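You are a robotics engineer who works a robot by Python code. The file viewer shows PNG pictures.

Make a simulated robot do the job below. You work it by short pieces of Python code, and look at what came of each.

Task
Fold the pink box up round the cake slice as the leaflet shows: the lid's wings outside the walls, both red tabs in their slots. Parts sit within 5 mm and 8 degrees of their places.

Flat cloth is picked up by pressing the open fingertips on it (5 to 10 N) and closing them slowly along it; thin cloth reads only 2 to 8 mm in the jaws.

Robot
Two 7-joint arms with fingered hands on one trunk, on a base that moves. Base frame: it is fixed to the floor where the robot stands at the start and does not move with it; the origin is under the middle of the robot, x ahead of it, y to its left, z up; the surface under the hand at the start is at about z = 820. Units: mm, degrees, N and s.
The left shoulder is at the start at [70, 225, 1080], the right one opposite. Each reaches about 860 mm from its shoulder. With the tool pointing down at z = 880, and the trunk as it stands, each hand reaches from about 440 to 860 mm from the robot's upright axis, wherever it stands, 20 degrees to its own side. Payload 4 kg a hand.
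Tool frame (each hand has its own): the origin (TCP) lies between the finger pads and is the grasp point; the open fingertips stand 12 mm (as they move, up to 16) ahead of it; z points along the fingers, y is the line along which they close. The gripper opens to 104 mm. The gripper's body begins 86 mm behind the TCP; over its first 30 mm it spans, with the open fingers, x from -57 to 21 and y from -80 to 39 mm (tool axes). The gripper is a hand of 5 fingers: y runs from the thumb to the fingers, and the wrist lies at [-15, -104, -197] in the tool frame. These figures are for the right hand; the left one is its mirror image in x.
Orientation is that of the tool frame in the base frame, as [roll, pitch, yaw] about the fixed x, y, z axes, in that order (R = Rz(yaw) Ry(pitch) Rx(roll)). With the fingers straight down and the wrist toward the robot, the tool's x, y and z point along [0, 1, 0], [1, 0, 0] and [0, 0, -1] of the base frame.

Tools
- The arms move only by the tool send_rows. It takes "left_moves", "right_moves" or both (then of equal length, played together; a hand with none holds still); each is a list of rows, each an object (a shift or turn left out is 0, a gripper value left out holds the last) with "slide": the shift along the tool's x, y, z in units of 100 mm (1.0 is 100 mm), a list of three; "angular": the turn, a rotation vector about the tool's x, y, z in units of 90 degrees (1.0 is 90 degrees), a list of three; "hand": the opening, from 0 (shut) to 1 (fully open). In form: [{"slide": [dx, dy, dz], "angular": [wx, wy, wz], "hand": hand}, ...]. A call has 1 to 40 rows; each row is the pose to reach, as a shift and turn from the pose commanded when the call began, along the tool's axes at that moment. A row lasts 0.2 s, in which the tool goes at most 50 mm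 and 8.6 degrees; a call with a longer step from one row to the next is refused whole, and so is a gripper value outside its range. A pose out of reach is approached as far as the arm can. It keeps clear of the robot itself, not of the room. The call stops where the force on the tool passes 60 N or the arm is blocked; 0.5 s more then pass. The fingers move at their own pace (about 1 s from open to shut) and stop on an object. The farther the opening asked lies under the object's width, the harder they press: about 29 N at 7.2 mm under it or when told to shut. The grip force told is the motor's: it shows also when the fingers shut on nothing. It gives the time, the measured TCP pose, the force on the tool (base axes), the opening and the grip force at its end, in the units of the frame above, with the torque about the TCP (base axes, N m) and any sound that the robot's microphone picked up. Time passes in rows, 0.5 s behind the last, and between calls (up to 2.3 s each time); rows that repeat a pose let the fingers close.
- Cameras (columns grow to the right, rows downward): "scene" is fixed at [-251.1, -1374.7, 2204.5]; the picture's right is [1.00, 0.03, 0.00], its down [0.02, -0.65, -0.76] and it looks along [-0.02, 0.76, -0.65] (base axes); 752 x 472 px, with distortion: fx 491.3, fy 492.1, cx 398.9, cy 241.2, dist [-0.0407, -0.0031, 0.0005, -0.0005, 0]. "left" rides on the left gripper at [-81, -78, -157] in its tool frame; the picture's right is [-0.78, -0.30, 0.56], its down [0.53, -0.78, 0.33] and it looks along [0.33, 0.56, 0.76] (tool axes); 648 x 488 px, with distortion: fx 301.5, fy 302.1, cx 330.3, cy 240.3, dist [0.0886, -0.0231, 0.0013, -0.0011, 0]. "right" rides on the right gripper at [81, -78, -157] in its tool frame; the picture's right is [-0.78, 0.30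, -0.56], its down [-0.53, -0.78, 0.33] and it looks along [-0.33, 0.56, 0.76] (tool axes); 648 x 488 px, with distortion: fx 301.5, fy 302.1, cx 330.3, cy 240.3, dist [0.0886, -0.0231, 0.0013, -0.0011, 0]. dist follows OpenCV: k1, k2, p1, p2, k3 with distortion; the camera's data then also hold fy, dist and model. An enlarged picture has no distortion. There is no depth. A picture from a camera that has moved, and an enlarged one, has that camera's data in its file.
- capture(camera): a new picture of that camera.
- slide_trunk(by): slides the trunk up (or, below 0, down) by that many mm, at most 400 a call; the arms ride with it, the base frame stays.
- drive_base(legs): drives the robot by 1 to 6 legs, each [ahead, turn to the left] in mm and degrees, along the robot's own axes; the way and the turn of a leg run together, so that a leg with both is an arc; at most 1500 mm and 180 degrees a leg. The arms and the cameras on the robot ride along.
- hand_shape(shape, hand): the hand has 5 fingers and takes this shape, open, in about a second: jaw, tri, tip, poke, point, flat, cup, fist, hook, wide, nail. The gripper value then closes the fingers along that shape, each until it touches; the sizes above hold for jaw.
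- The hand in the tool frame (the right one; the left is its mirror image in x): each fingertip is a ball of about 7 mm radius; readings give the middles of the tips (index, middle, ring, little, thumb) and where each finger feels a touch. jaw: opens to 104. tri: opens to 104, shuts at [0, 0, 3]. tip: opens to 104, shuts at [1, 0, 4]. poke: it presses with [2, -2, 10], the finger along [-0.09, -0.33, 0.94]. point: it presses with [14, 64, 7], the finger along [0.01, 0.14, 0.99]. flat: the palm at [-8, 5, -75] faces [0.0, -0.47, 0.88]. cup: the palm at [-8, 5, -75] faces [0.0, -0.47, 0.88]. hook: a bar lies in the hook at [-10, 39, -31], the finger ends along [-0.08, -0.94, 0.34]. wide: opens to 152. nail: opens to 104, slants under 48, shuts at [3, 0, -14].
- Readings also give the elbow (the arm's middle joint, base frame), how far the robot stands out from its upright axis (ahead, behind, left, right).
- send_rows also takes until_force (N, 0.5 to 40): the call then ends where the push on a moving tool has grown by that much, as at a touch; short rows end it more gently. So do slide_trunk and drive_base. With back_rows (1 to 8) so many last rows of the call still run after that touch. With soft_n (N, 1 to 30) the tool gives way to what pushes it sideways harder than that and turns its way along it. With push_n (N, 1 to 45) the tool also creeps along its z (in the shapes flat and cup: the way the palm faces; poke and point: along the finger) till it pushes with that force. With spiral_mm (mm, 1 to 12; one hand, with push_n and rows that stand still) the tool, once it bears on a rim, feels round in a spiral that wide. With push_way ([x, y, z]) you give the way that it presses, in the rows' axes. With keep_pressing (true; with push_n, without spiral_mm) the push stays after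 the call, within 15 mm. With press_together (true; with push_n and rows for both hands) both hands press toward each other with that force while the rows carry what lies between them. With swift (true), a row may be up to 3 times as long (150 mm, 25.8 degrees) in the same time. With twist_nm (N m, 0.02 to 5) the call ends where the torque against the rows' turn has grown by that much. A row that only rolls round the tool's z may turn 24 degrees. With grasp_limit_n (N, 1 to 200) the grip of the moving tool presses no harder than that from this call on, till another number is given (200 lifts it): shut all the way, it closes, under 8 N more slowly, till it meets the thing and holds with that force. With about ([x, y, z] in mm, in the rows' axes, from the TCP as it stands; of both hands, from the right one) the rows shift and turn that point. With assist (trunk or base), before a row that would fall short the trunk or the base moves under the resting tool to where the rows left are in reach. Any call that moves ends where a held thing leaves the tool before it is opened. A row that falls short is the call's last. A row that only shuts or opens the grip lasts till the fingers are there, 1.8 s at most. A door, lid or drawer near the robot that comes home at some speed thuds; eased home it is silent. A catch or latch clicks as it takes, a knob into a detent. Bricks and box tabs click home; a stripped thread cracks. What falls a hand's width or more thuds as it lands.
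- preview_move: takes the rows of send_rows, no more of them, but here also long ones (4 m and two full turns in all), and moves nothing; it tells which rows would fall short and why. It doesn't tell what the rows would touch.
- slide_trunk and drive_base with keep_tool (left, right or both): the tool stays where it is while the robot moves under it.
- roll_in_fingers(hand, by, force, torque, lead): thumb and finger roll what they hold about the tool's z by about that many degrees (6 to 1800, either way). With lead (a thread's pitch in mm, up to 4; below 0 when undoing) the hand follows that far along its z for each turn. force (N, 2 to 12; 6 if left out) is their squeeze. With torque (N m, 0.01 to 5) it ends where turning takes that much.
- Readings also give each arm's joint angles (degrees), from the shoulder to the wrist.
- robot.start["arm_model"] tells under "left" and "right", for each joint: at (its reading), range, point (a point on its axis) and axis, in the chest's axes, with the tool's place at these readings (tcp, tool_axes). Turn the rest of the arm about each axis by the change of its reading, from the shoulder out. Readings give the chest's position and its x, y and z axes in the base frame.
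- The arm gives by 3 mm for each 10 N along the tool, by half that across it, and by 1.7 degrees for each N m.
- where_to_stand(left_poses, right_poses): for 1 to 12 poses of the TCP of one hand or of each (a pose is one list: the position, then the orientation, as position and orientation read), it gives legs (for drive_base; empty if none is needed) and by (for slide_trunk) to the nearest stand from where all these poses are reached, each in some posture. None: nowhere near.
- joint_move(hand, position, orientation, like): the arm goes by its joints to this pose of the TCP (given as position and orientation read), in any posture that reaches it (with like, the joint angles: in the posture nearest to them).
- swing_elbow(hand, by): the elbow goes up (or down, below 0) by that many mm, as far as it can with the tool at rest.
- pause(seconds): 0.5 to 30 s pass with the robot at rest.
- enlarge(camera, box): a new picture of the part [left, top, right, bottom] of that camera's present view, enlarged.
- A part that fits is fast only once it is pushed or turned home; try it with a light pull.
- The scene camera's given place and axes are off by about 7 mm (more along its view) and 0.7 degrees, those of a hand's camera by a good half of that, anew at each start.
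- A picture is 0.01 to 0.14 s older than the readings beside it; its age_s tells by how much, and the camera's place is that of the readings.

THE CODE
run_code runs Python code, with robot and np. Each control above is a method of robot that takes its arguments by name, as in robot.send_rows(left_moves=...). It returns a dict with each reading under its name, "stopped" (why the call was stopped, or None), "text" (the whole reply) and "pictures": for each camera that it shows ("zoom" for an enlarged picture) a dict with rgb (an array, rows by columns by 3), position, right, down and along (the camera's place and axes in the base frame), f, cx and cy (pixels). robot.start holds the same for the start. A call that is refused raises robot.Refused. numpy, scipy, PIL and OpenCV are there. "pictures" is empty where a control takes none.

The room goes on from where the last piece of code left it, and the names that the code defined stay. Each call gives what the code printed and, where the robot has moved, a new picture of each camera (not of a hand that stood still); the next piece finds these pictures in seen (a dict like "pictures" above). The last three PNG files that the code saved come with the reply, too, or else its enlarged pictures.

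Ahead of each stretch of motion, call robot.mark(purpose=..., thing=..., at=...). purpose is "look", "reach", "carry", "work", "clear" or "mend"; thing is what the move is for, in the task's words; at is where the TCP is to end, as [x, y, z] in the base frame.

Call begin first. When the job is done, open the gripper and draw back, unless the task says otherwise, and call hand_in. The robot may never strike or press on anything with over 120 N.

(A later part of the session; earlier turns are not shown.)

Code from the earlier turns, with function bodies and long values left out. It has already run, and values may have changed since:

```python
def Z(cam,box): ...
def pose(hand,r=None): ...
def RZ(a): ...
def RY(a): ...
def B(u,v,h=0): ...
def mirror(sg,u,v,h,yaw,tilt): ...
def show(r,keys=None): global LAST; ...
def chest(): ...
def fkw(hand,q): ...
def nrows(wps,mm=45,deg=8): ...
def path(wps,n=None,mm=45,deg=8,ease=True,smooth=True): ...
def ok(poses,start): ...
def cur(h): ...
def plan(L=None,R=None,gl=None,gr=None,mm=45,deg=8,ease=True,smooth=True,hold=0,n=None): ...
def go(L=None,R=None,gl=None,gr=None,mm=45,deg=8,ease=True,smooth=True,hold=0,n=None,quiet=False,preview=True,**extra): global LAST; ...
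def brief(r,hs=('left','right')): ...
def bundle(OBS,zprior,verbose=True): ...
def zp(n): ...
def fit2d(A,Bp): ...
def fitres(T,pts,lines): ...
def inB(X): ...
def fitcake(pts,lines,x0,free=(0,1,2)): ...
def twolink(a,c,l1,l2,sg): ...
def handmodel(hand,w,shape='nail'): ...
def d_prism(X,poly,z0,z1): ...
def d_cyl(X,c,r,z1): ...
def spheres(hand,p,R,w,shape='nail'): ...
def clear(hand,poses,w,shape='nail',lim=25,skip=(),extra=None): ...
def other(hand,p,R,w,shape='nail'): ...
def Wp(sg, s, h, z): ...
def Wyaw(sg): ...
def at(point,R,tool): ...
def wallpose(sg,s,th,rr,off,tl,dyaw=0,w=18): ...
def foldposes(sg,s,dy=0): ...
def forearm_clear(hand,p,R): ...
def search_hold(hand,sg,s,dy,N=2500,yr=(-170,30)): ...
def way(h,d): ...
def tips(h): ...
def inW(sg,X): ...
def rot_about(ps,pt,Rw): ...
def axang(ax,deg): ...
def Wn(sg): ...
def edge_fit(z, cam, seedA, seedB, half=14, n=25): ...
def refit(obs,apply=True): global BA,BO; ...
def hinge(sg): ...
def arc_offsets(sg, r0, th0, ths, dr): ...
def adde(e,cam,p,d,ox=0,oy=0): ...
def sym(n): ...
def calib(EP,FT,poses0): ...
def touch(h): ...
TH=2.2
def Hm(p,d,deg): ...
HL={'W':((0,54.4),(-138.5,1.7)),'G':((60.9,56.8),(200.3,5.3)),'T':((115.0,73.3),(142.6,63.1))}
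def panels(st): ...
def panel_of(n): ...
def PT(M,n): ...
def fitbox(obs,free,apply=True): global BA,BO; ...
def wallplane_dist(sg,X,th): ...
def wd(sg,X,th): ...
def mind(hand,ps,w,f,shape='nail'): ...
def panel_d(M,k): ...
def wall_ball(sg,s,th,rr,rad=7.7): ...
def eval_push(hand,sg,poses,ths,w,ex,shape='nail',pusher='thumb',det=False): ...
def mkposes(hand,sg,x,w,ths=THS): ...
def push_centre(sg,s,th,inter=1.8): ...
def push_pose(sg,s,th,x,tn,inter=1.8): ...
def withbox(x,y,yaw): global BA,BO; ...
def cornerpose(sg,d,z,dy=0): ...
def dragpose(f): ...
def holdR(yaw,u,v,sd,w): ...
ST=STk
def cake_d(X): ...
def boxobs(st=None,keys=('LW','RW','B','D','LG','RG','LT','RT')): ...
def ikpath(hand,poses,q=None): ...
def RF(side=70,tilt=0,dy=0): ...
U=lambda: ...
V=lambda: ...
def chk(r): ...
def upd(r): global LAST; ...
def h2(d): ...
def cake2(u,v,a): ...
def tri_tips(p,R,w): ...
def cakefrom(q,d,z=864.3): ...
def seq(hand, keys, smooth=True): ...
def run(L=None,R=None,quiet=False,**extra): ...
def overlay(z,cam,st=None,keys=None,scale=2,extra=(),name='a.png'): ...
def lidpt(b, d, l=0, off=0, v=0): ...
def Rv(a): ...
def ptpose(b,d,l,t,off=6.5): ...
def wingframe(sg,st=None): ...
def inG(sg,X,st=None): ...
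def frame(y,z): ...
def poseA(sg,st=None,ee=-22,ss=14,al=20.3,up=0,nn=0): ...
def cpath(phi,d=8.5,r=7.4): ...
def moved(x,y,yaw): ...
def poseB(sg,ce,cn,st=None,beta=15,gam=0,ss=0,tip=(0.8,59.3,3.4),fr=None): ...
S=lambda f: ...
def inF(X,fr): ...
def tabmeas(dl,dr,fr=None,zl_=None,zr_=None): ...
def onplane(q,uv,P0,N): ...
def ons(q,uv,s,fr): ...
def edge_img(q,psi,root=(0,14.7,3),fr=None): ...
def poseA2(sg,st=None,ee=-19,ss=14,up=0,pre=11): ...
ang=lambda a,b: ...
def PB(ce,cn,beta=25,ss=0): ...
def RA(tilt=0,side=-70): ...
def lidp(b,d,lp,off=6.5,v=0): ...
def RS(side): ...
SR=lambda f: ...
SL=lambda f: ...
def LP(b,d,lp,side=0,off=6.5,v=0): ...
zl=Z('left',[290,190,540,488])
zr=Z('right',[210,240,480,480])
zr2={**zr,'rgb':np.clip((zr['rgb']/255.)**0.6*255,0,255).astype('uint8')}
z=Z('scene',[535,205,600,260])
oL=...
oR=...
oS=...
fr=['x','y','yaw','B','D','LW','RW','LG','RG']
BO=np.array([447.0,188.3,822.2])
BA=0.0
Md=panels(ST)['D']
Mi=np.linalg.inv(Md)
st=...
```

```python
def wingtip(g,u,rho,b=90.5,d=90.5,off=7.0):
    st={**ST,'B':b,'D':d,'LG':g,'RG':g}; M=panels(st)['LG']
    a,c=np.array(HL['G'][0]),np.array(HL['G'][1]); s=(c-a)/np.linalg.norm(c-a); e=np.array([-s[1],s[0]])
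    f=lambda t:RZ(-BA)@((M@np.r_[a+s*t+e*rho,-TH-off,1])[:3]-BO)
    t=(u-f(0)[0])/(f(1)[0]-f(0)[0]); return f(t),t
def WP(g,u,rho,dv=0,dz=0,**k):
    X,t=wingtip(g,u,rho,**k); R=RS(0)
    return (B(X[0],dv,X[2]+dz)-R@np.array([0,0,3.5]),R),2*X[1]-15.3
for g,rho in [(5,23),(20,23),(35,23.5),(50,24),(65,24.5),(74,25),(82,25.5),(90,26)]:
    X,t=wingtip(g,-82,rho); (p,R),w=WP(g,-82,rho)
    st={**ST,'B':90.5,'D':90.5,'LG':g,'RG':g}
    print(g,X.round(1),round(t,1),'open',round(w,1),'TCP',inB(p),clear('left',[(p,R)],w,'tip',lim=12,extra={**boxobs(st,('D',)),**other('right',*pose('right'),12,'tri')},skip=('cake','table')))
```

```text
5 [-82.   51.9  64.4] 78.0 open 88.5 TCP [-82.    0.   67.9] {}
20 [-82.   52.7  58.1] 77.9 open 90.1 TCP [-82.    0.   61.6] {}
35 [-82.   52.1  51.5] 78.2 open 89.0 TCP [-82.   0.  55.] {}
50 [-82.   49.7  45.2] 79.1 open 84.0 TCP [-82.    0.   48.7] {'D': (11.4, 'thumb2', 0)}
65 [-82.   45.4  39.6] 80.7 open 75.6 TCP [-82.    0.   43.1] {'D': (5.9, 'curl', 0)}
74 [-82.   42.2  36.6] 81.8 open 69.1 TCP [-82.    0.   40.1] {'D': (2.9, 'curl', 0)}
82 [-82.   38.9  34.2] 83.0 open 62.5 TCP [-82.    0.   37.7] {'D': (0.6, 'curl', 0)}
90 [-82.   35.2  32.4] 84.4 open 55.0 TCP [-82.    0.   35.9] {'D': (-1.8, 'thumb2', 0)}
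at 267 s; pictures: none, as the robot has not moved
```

```python
kl=[(LP(83,74,83.8,-1,6.3,0.8),88,3),(LP(88.7,83,82,0,5.8,0.8),88,3),(LP(91,90,80.7,0,5.3,0.8),88,2),(WP(20,-82.5,23)[0],88,2),(WP(33,-82.5,23.3)[0],88,2)]
sL=seq('left',kl)
pR=cur('right'); pR2=(pR[0]+np.array([0,-3.5,-1.0]),pR[1])
sR=seq('right',[(pR2,8,6),(pR2,8,6)]); sR=(sR[0],None)
robot.mark(purpose='work',thing="pink box lid (close it and start the wings down)",at=kl[-1][0][0].tolist())
r=run(L=(sL[0],None),R=sR)
print([inB(t) for t in tips('right')],[inB(t) for t in tips('left')])
st={**ST,'LW':90,'RW':92,'B':90.5,'D':90.5,'LG':33,'RG':33}
zl=Z('left',[200,190,520,488]); overlay(zl,'left',st,name='a.png')
zr=Z('right',[210,240,480,480]); zr2={**zr,'rgb':np.clip((zr['rgb']/255.)**0.6*255,0,255).astype('uint8')}; overlay(zr2,'right',st,name='b.png')
z=Z('scene',[535,210,600,260]); _=overlay(z,'scene',st,name='c.png')
```

```text
time: 269.7 | left_position: [363.6, 186.7, 882.6] | left_orientation: [-179.9, -0.2, -0.4] | left_wrist_force: [0.7, 0.9, 9.5] | left_torque: [0.13, -0.02, -0.02] | left_grip_width: 90.6 | left_grip_force: 0.0 | left_fingertips: [[-0.9, 51.9, 4.2], [9.2, -3.1, -46.9], [25.0, -7.1, -55.0], [37.2, -7.4, -61.1], [-0.5, -53.0, 2.7]] | left_touch: [[1.6, 50.3, 9.5], -, -, -, [1.7, -51.9, 7.4]] | left_joint angles: [69.5, 28.3, -94.8, 95.6, 91.5, -45.6, -36.2] | right_position: [315.8, 187.1, 852.8] | right_orientation: [-158.5, 68.6, -160.3] | right_wrist_force: [-1.1, 1.3, 1.9] | right_torque: [0.03, -0.08, 0.02] | right_grip_width: 8.7 | right_grip_force: 7.7 | right_fingertips: [[8.1, 10.3, 3.2], [-8.2, 11.9, 4.0], [-25.8, -4.8, -66.1], [-36.8, -5.6, -70.6], [0.5, -9.7, 1.7]] | right_touch: [[6.5, 5.1, 4.7], [-8.3, 7.4, 5.9], -, -, [-0.9, -5.6, 3.6]] | right_joint angles: [34.6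, 32.5, -101.7, 116.8, -43.7, -63.0, 7.1] | left joints allow a turn about the tool's z of: [150.0, -180.0] | right joints allow a turn about the tool's z of: [170.0, -150.0]
[array([-130.9,    7.8,   20.6]), array([-124.5,   11.4,   35.3]), array([-184.4,    0.7,   77.7]), array([-184.9,    1.5,   89.6]), array([-129.8,  -11. ,   30.9])] [array([-84.6, -53.5,  56.1]), array([-74.3,   1.4, 107.3]), array([-58.5,   5.2, 115.5]), array([-46.4,   5.4, 121.6]), array([-83.5,  51.4,  57.8])]
at 270 s; pictures: scene, right, left, a.png, b.png, c.png
```

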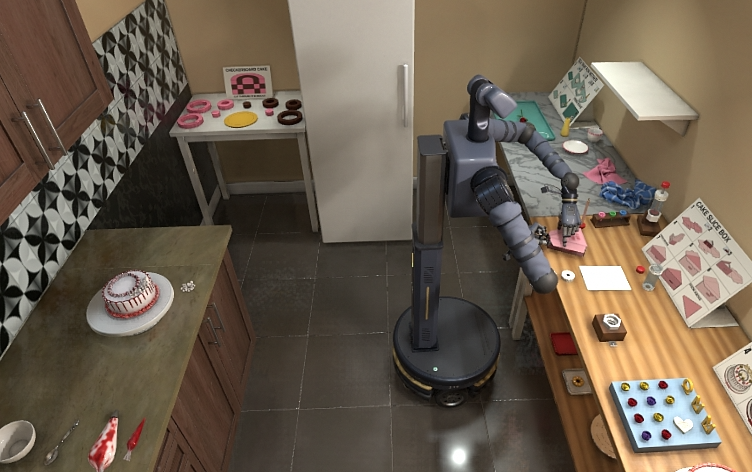

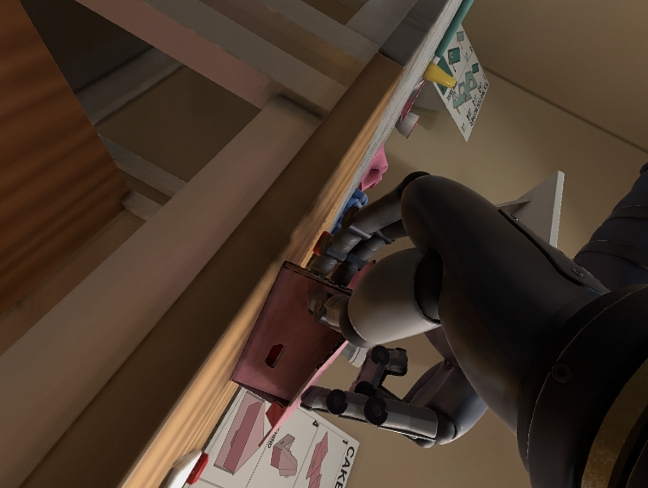

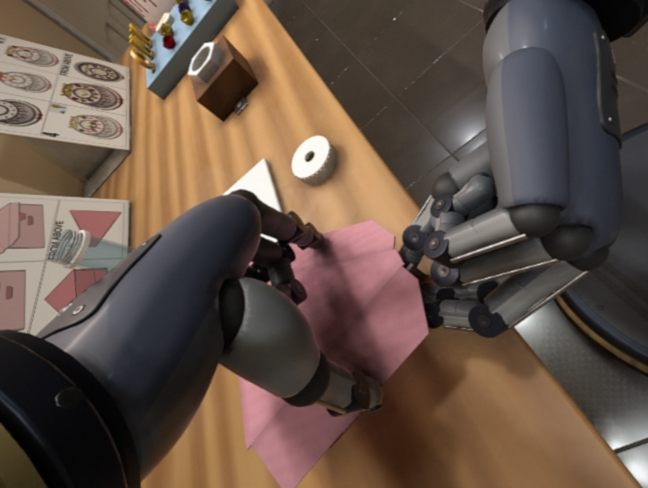

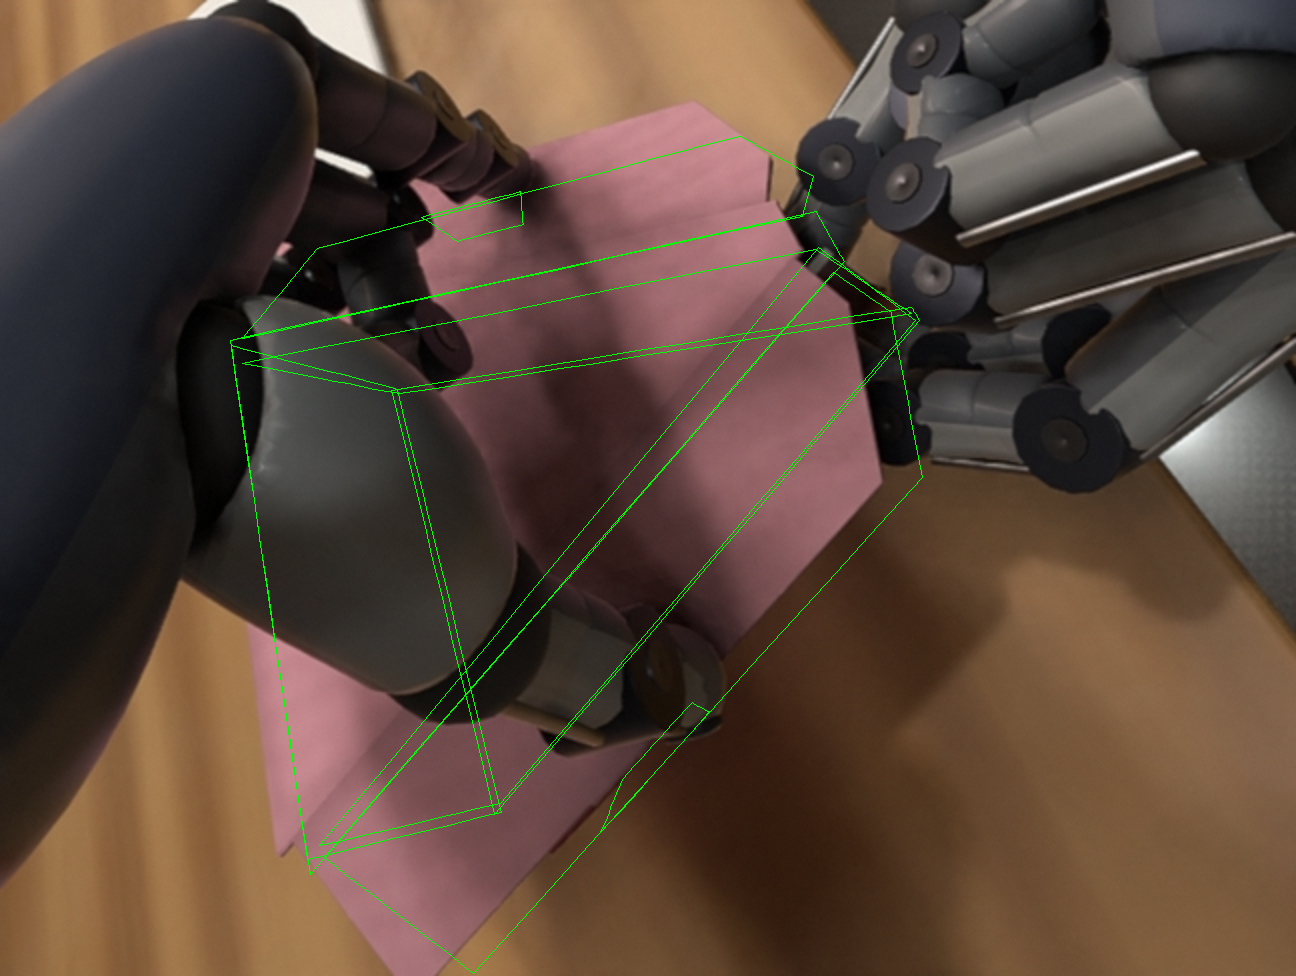

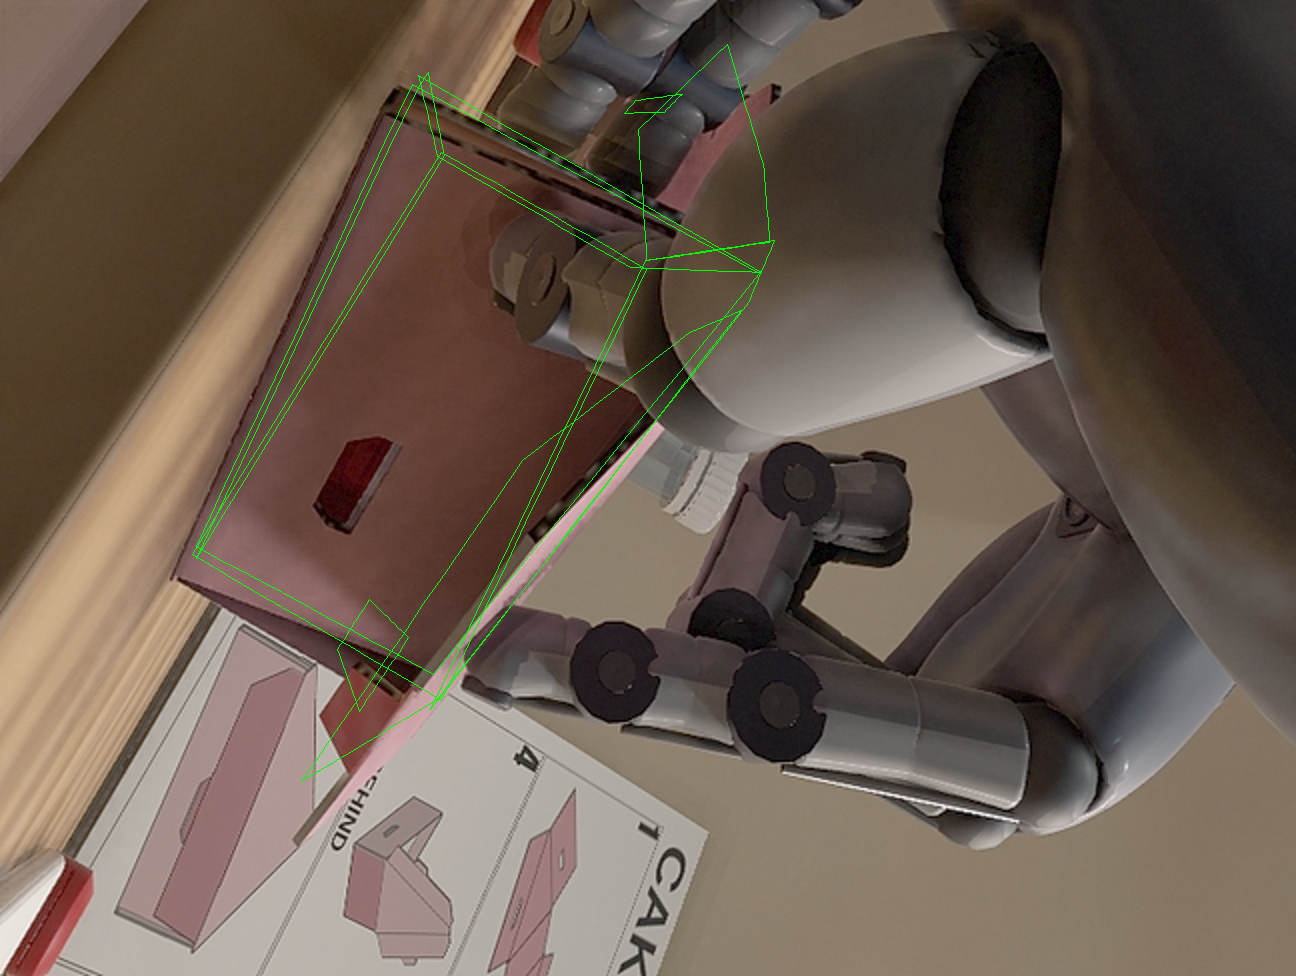

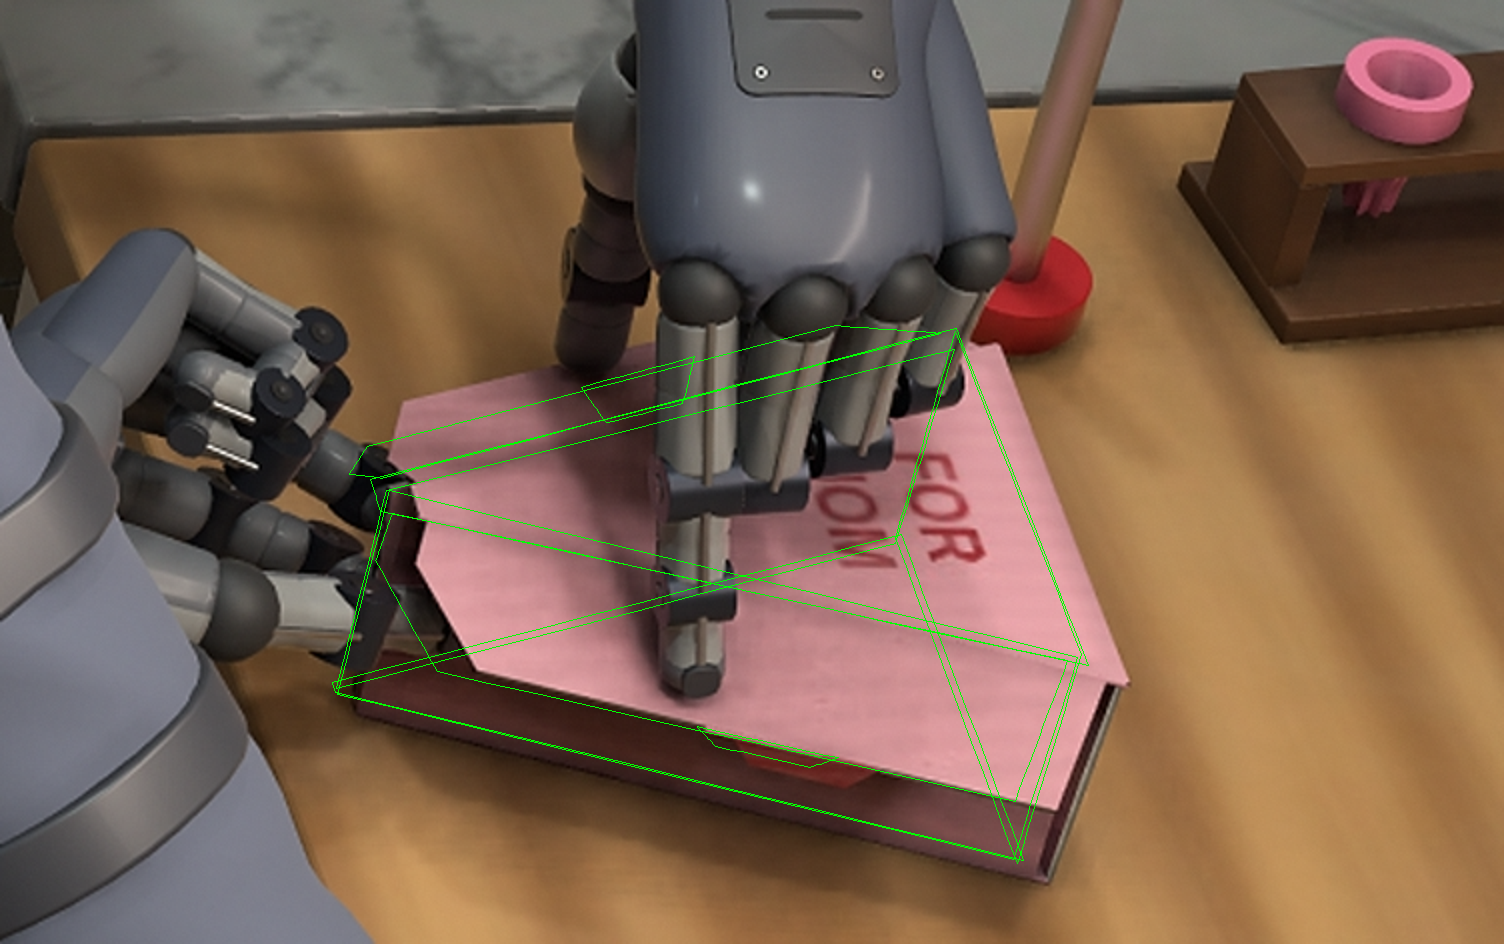

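```python
oL=h2({'RGfo_':(694,101),'RGch_':(770,157),'TipR_':(775,201),'LGch_':(848,300),'LGfo_':(881,482),'LidL_':(278,853)})
oR=h2({'FbR_':(176,579),'apexR_':(380,116),'RGbo':(295,840),'RGfo':(530,532)})
oS=h2({'FbR_':(1047,882),'apexR_':(355,710),'LidR_':(1129,682),'LidL_':(1000,344),'RGbo_':(1057,806),'RGfo_':(475,668),'RGch_':(417,564),'LGfo_':(403,402)})
ST.update(LW=86,RW=98,B=88,D=92,LG=20,RG=20)
fitbox([(z,'scene',oS,0,0)],['x','y','yaw','B','D','LG','RG'],apply=False)
fitbox([(zl,'left',oL,0,0)],['y','yaw','B','D','LG','RG'],apply=False)
fitbox([(zr,'right',oR,0,0)],['x','y','yaw','RG'],apply=False)
fitbox([(zl,'left',oL,0,0),(zr,'right',oR,0,0),(z,'scene',oS,0,0)],['x','y','yaw','B','D','LG','RG'],apply=False)
print(inB(cur('left')[0]),inB(pose('left')[0]))
```

```text
{'x': '451.3±0.5', 'y': '182.0±0.7', 'yaw': '-0.8±0.3', 'B': '87.8±0.5', 'D': '92.9±0.6', 'LG': '14.1±1.6', 'RG': '21.8±2.3'} res [-0.5, 1.3, 0.4, 0.8, 0.0, -0.8, 0.4, -1.1, -0.1, -0.0, 0.2, 0.0, -0.6, -0.1, 0.1, 0.0]
{'y': '183.1±0.4', 'yaw': '-0.2±0.3', 'B': '85.7±0.4', 'D': '95.1±1.1', 'LG': '8.3±5.2', 'RG': '22.3±1.9'} res [0.1, 0.1, 0.0, -0.6, -0.0, 0.1, 0.2, 0.6, -0.2, -0.4, -0.1, 0.1]
{'x': '449.8±3.2', 'y': '182.5±0.5', 'yaw': '-0.4±0.5', 'RG': '25.5±1.0'} res [-1.1, 0.4, 0.7, -0.1, 0.2, -0.9, 0.2, 0.7]
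{'x': '451.1±0.4', 'y': '182.6±0.3', 'yaw': '-0.4±0.1', 'B': '88.6±0.5', 'D': '92.0±0.5', 'LG': '14.5±1.3', 'RG': '23.7±0.8'} res [-0.5, 0.9, -0.9, -0.0, -1.2, 0.5, -0.7, 1.2, -0.9, 0.1, -1.4, 0.0, -1.0, 0.4, 0.6, 0.3, 0.8, -0.2, -0.3, 0.8, -0.5, 0.8, 0.3, 0.9, -0.9, -1.3, -1.2, -1.6, -1.0, 0.1, -0.6, 0.4, -1.5, 0.0, -1.2, 0.1]
[-82.5   0.   56. ] [-83.4  -1.6  60.4]
at 270 s; pictures: none, as the robot has not moved
```

```python
ST.update(x=449.6,y=182.7,yaw=-0.3,B=88,D=92.8,LW=84,RW=98,LG=14,RG=23); BO=np.array([449.6,182.7,822.2]); BA=-0.3
print([inB(t) for t in tips('right')],[inB(t) for t in tips('left')],inB(cur('right')[0]),inB(pose('right')[0]))
pR=cur('right')
for g,dp,w in [(30,(0,0,0),9),(38,(0,0,0),9),(38,(-1,-3,-2),22),(42,(-10,-4,-5),26),(50,(-25,-4,-6),30),(55,(-40,-4,-4),34)]:
    st={**ST,'LG':g,'RG':g,'LW':87,'RW':87}
    print(g,dp,clear('right',[(pR[0]+dp,pR[1])],w,'tri',lim=20,extra=boxobs(st,('D','LG','RG','LW','RW')),skip=('cake',)))
for g,rho in [(19,24),(38,24),(50,24),(58,24),(65,24),(74,24),(82,24),(90,24)]:
    X,t=wingtip(g,-87.5,rho,89,92); (p,R),w=WP(g,-87.5,rho,b=89,d=92)
    print(g,X.round(1),round(t,1),'open',round(w,1),'TCP',inB(p))
```

```text
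[array([-133.6,   12.7,   20.6]), array([-127.2,   16.3,   35.3]), array([-187. ,    5.3,   77.7]), array([-187.5,    6.1,   89.6]), array([-132.4,   -6.1,   30.9])] [array([-86.9, -48.4,  56.1]), array([-76.9,   6.6, 107.3]), array([-61.2,  10.5, 115.5]), array([-49.1,  10.7, 121.6]), array([-86.4,  56.5,  57.8])] [-131.5    3.    28. ] [-133.8    3.7   30.6]
30 (0, 0, 0) {'table': (13.1, 'indextip', 0), 'D': (11.7, 'curl', 0), 'LG': (1.5, 'index3', 0), 'RG': (8.7, 'thumb2', 0), 'LW': (-1.3, 'indextip', 0), 'RW': (-6.2, 'thumbtip', 0)}
38 (0, 0, 0) {'table': (13.1, 'indextip', 0), 'D': (11.7, 'curl', 0), 'LG': (-0.2, 'index3', 0), 'RG': (7.9, 'thumb2', 0), 'LW': (-1.3, 'indextip', 0), 'RW': (-6.2, 'thumbtip', 0)}
38 (-1, -3, -2) {'table': (10.2, 'indextip', 0), 'D': (11.6, 'curl', 0), 'LG': (2.2, 'index3', 0), 'RG': (7.1, 'thumb', 0), 'LW': (2.4, 'indextip', 0), 'RW': (3.0, 'thumbtip', 0)}
42 (-10, -4, -5) {'table': (6.9, 'indextip', 0), 'LG': (7.8, 'indextip', 0), 'RG': (10.8, 'thumbtip', 0), 'LW': (6.7, 'indextip', 0), 'RW': (9.2, 'thumbtip', 0)}
50 (-25, -4, -6) {'table': (5.6, 'indextip', 0), 'LG': (16.1, 'indextip', 0), 'RG': (20.0, 'thumbtip', 0), 'LW': (14.3, 'indextip', 0), 'RW': (17.5, 'thumbtip', 0)}
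55 (-40, -4, -4) {'table': (10.3, 'indextip', 0)}
19 [-87.5  51.1  58.1] 85.1 open 86.9 TCP [-87.5  -0.   61.6]
38 [-87.5  49.5  49.9] 85.8 open 83.7 TCP [-87.5   0.   53.4]
50 [-87.5  47.1  45.1] 86.7 open 78.8 TCP [-87.5  -0.   48.6]
58 [-87.5  44.9  42.2] 87.5 open 74.4 TCP [-87.5   0.   45.7]
65 [-87.5  42.6  39.9] 88.3 open 69.9 TCP [-87.5   0.   43.4]
74 [-87.5  39.3  37.4] 89.5 open 63.3 TCP [-87.5   0.   40.9]
82 [-87.5  36.   35.6] 90.7 open 56.8 TCP [-87.5   0.   39.1]
90 [-87.5  32.6  34.2] 91.9 open 49.8 TCP [-87.5  -0.   37.7]
at 270 s; pictures: none, as the robot has not moved
```

```python
R0_=RS(0)
kl=[((B(-88,1.5,50),R0_),82,4),((B(-89,1,48),R0_),79,3),((B(-90,0.5,43.3),R0_),72,4)]
sL=seq('left',kl)
p,R=cur('right')
kr=[((p,R),8,3),((p+np.array([-1,-3.5,-1.5]),R),24,3),((p+np.array([-14,-4,-4]),R),28,2),((p+np.array([-42,-4,-2]),R),34,3)]
sR=seq('right',kr)
robot.mark(purpose='work',thing="lid's wings (fold down outside the walls); right hand lets the walls go",at=kl[-1][0][0].tolist())
r=run(L=sL,R=sR,grasp_limit_n=18)
print([inB(t) for t in tips('right')],[inB(t) for t in tips('left')])
st={**ST,'LW':87,'RW':87,'B':90,'D':91,'LG':55,'RG':55}
zl=Z('left',[200,190,520,488]); overlay(zl,'left',st,name='a.png')
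zr=Z('right',[210,240,440,450]); zr2={**zr,'rgb':np.clip((zr['rgb']/255.)**0.6*255,0,255).astype('uint8')}; overlay(zr2,'right',st,name='b.png')
z=Z('scene',[535,215,600,260]); _=overlay(z,'scene',st,name='c.png')
```

```text
time: 273.4 | left_position: [358.8, 182.4, 871.7] | left_orientation: [-179.9, -0.3, -0.3] | left_wrist_force: [-0.1, 0.7, 11.4] | left_torque: [0.08, -0.12, -0.03] | left_grip_width: 68.3 | left_grip_force: 3.6 | left_fingertips: [[-1.2, 34.1, 4.0], [8.7, -3.0, -53.7], [25.9, -6.1, -63.1], [37.4, -6.6, -67.8], [-0.6, -51.0, 2.3]] | left_touch: [[0.9, 28.9, 5.9], [12.7, 24.5, -22.8], -, -, [0.6, -47.6, 7.1]] | left_joint angles: [68.3, 27.6, -95.4, 95.3, 89.7, -44.4, -35.5] | right_position: [276.1, 183.3, 848.9] | right_orientation: [-158.2, 68.6, -160.1] | right_wrist_force: [-0.4, -0.6, 0.1] | right_torque: [0.0, 0.01, 0.01] | right_grip_width: 33.6 | right_grip_force: 0.0 | right_fingertips: [[8.9, 23.5, 3.7], [-8.1, 24.3, 3.7], [-26.2, -6.2, -54.8], [-36.2, -8.4, -62.1], [-0.2, -25.0, 3.2]] | right_joint angles: [30.7, 32.5, -104.6, 119.2, -48.7, -67.4, 6.8] | left joints allow a turn about the tool's z of: [150.0, -130.0] | right joints allow a turn about the tool's z of: [180.0, -140.0] | heard: click
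[array([-173. ,   21.7,   14. ]), array([-167.1,   24.6,   29.7]), array([-216. ,   -0.4,   70.5]), array([-219.5,   -0.9,   82.6]), array([-170.6,  -25.2,   29.2])] [array([-92. , -34.9,  45.4]), array([-82.4,   2.2, 103.2]), array([-65.2,   5.3, 112.7]), array([-53.7,   5.7, 117.5]), array([-91.4,  50.2,  47.3])]
at 273 s; pictures: scene, right, left, a.png, b.png, c.png
```

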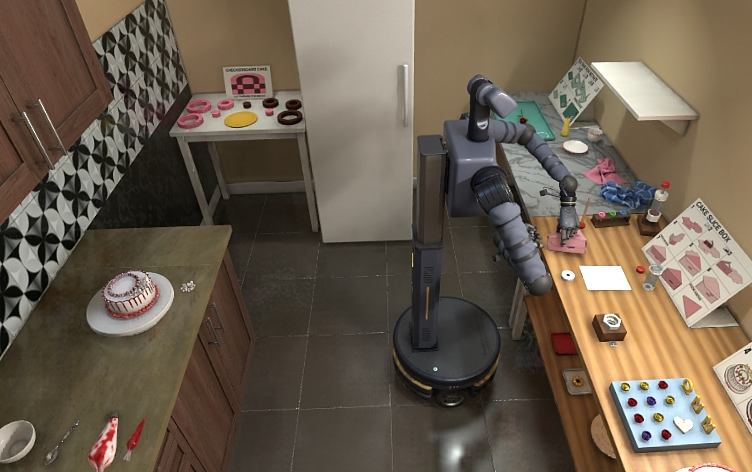

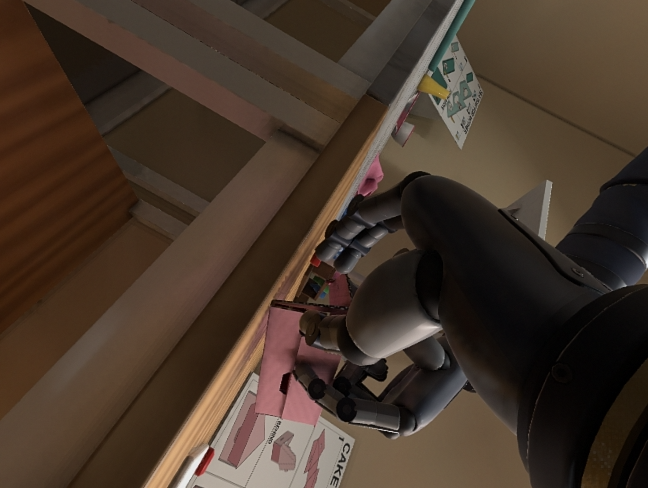

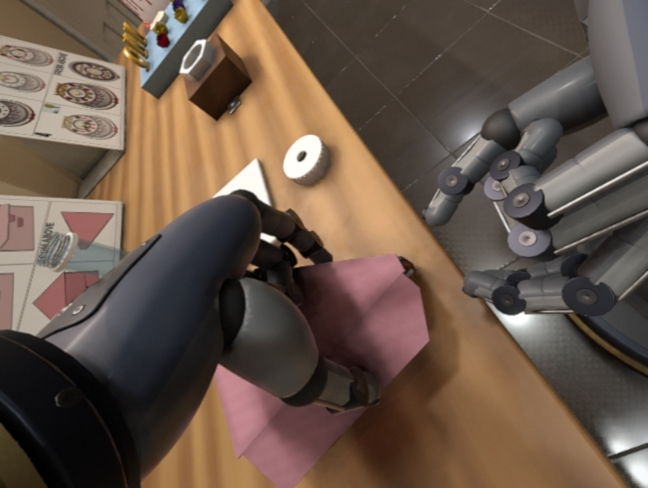

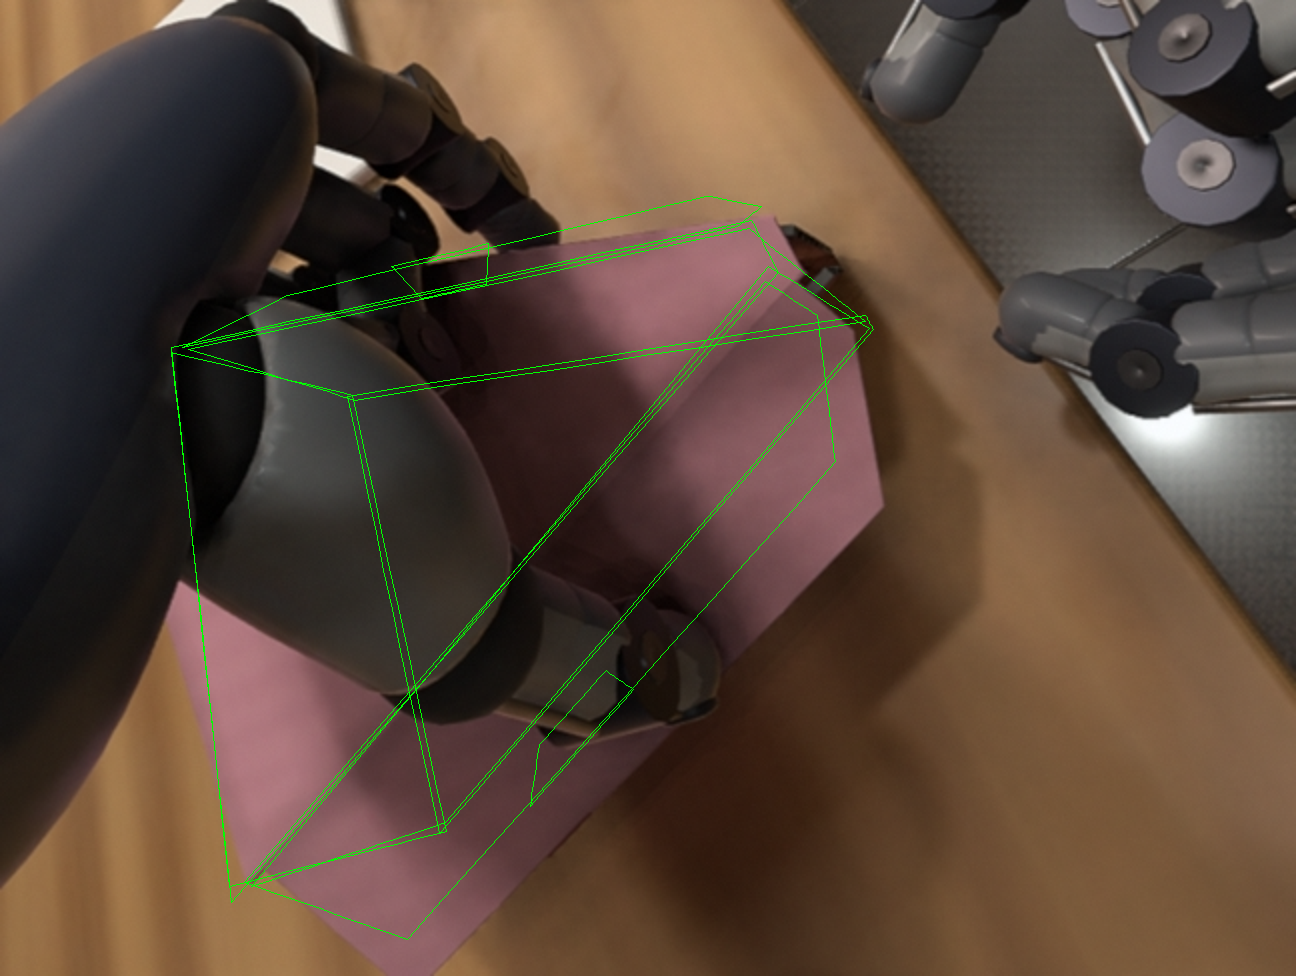

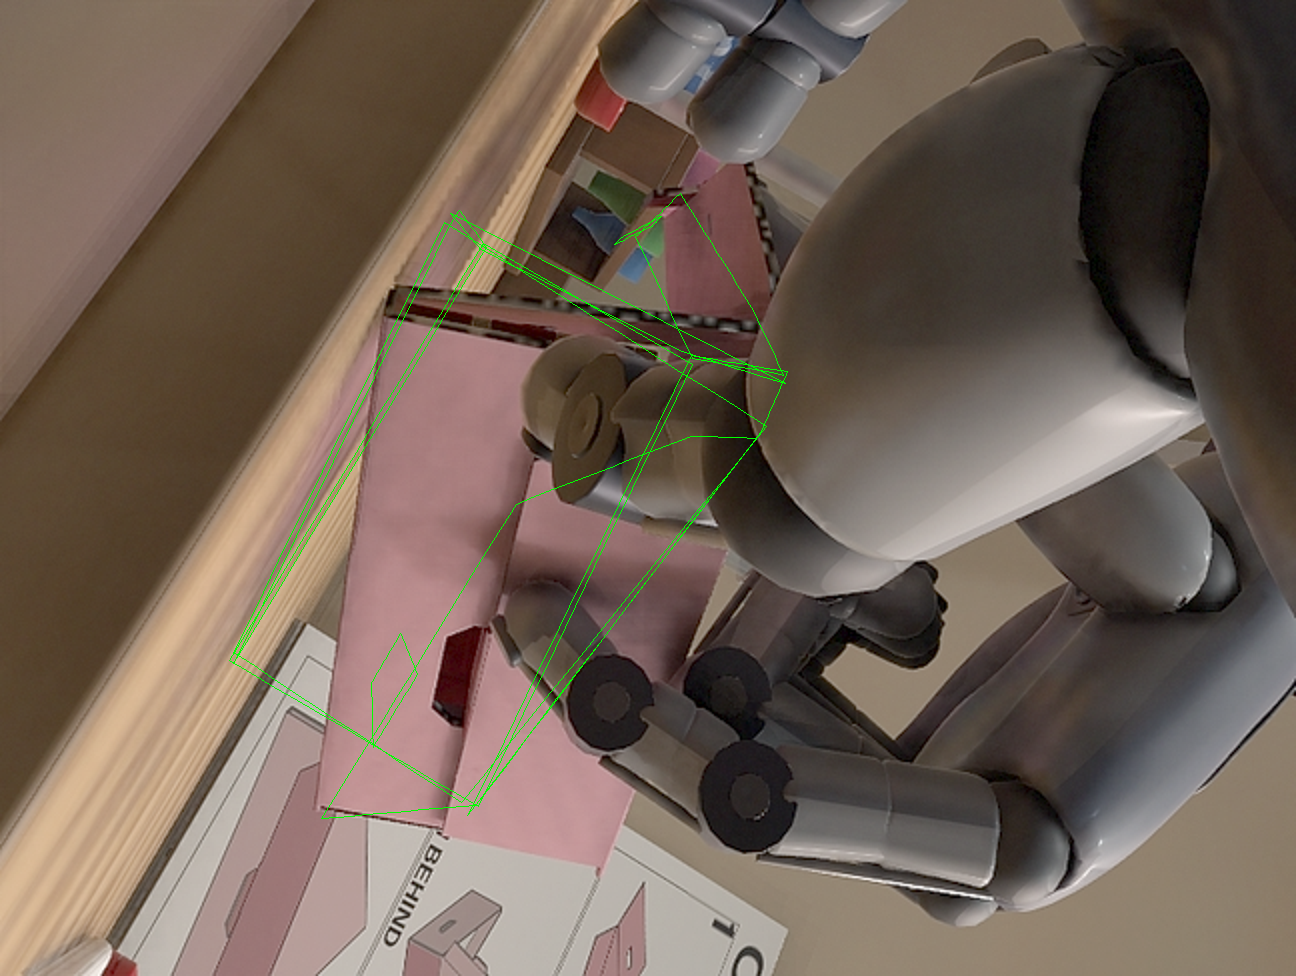

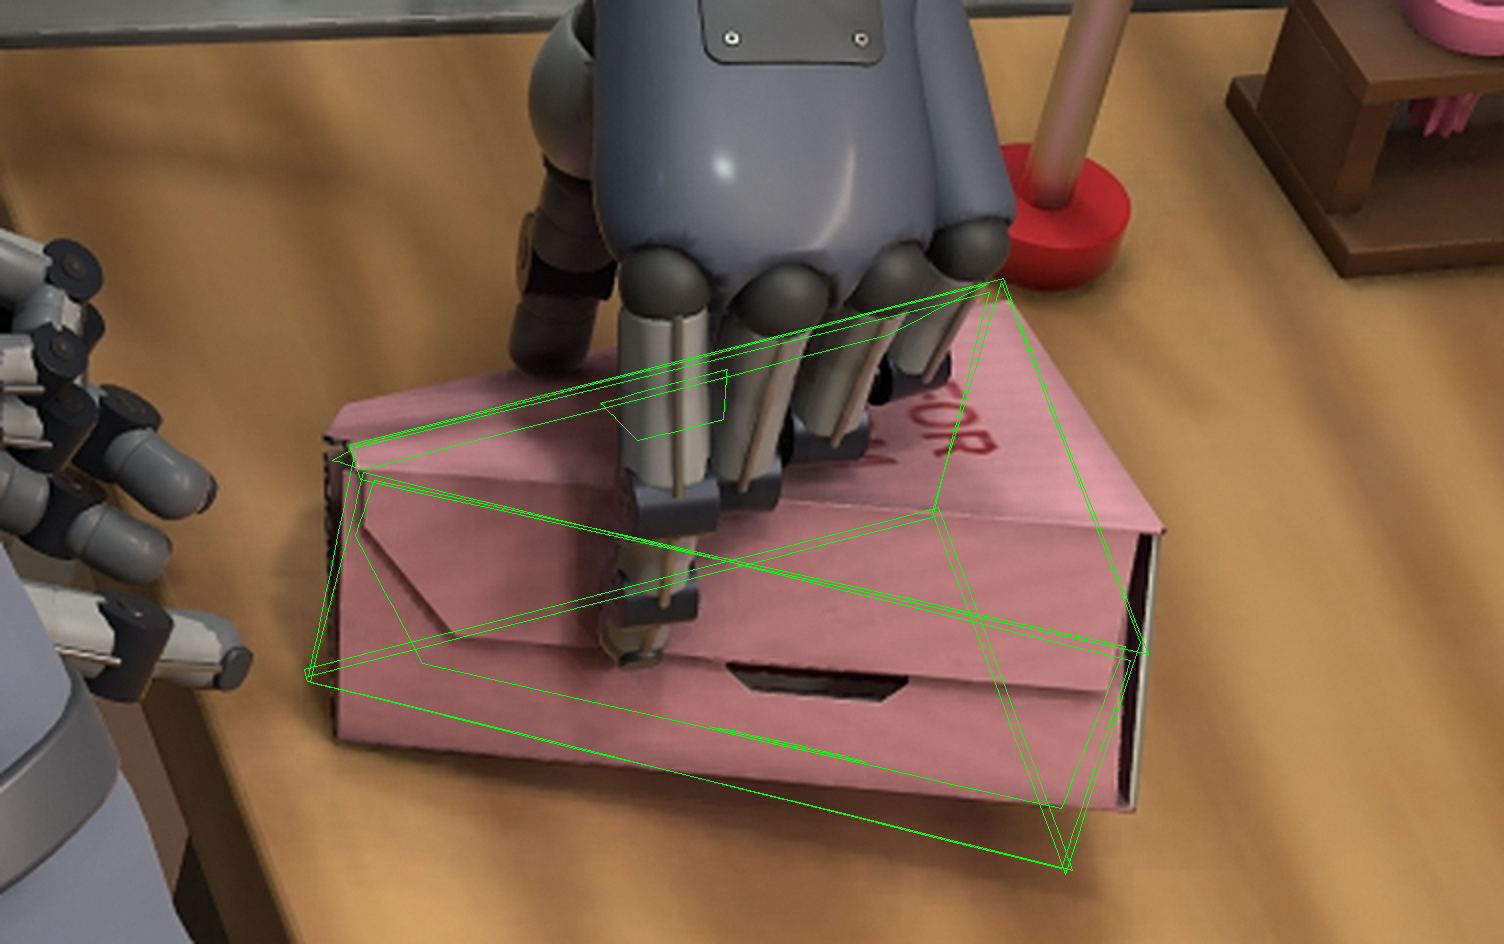

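```python
oL=h2({'TipR_':(775,216),'LGch_':(853,330),'LGfo_':(884,505)})
oR=h2({'apexR_':(383,318),'apexL_':(392,288),'FbR_':(320,807),'RGbo_':(443,831),'LidR_':(598,876),'LGfo_':(750,163)})
oS=h2({'apexR_':(338,740),'FbR_':(1120,805),'LidR_':(1166,529),'LidL_':(1010,300),'RGbo_':(1105,692),'RGfo_':(455,638),'RGch_':(364,525),'TipR_':(362,472),'LGfo_':(345,404),'LGch_':(324,434)})
STF=dict(ST)
ST.update(LW=86,RW=90,B=88,D=92,LG=20,RG=88,roll=-15,pitch=-5,dz=15)
fr=['x','y','yaw','pitch','roll','dz','B','D','LG','RG']
fitbox([(zl,'left',oL,0,0),(zr,'right',oR,0,0),(z,'scene',oS,0,0)],fr,apply=True)
M=panels(ST)
for n in ['FbL','FbR','apexL','LGfo','LGbo','LidL','LidR','TipL','LWbo','LWfo','LT2','LT3']: print(n,(PT(M,n)-[0,0,820]).round(1))
overlay(zl,'left',name='a.png'); overlay(zr2,'right',name='b.png'); _=overlay(z,'scene',name='c.png')
print(tips('left'))
```

```text
{'x': '450.6±0.6', 'y': '165.3±0.4', 'yaw': '-1.0±0.2', 'pitch': '-5.8±0.3', 'roll': '-16.7±0.4', 'dz': '14.4±0.4', 'B': '87.2±0.6', 'D': '93.6±0.6', 'LG': '14.2±1.2', 'RG': '90.5±0.9'} res [-3.4, 0.8, -2.6, 0.8, -3.0, 0.4, 0.2, -0.1, -0.3, 1.3, -3.5, -0.1, -0.3, 0.1, 0.9, 0.1, 0.3, -0.4, -1.2, 0.0, 0.5, 3.1, -0.7, -0.3, -0.6, -1.2, 0.4, -0.4, -0.0, -0.3, -0.3, 1.0, -1.1, -1.0, -0.5, 0.2, -0.9, 0.4]
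FbL [453.1 217.3   1.1]
FbR [448.1 113.2  32.1]
apexL [312.9 169.3   2.2]
LGfo [319.7 222.   37.9]
LGbo [434.  260.6  38.8]
LidL [450.8 236.4  56.6]
LidR [445.6 127.8  89. ]
TipL [310.  189.   55.4]
LWbo [445.3 235.5  53.6]
LWfo [307.5 188.6  55.5]
LT2 [396.3 242.6  31.7]
LT3 [377.5 236.4  31.7]
[array([357.4, 148.3, 867.6]), array([367.2, 185.3, 925.4]), array([384.4, 188.3, 934.9]), array([395.9, 188.7, 939.7]), array([358.5, 233.4, 869.5])]
at 273 s; pictures: a.png, b.png, c.png
```

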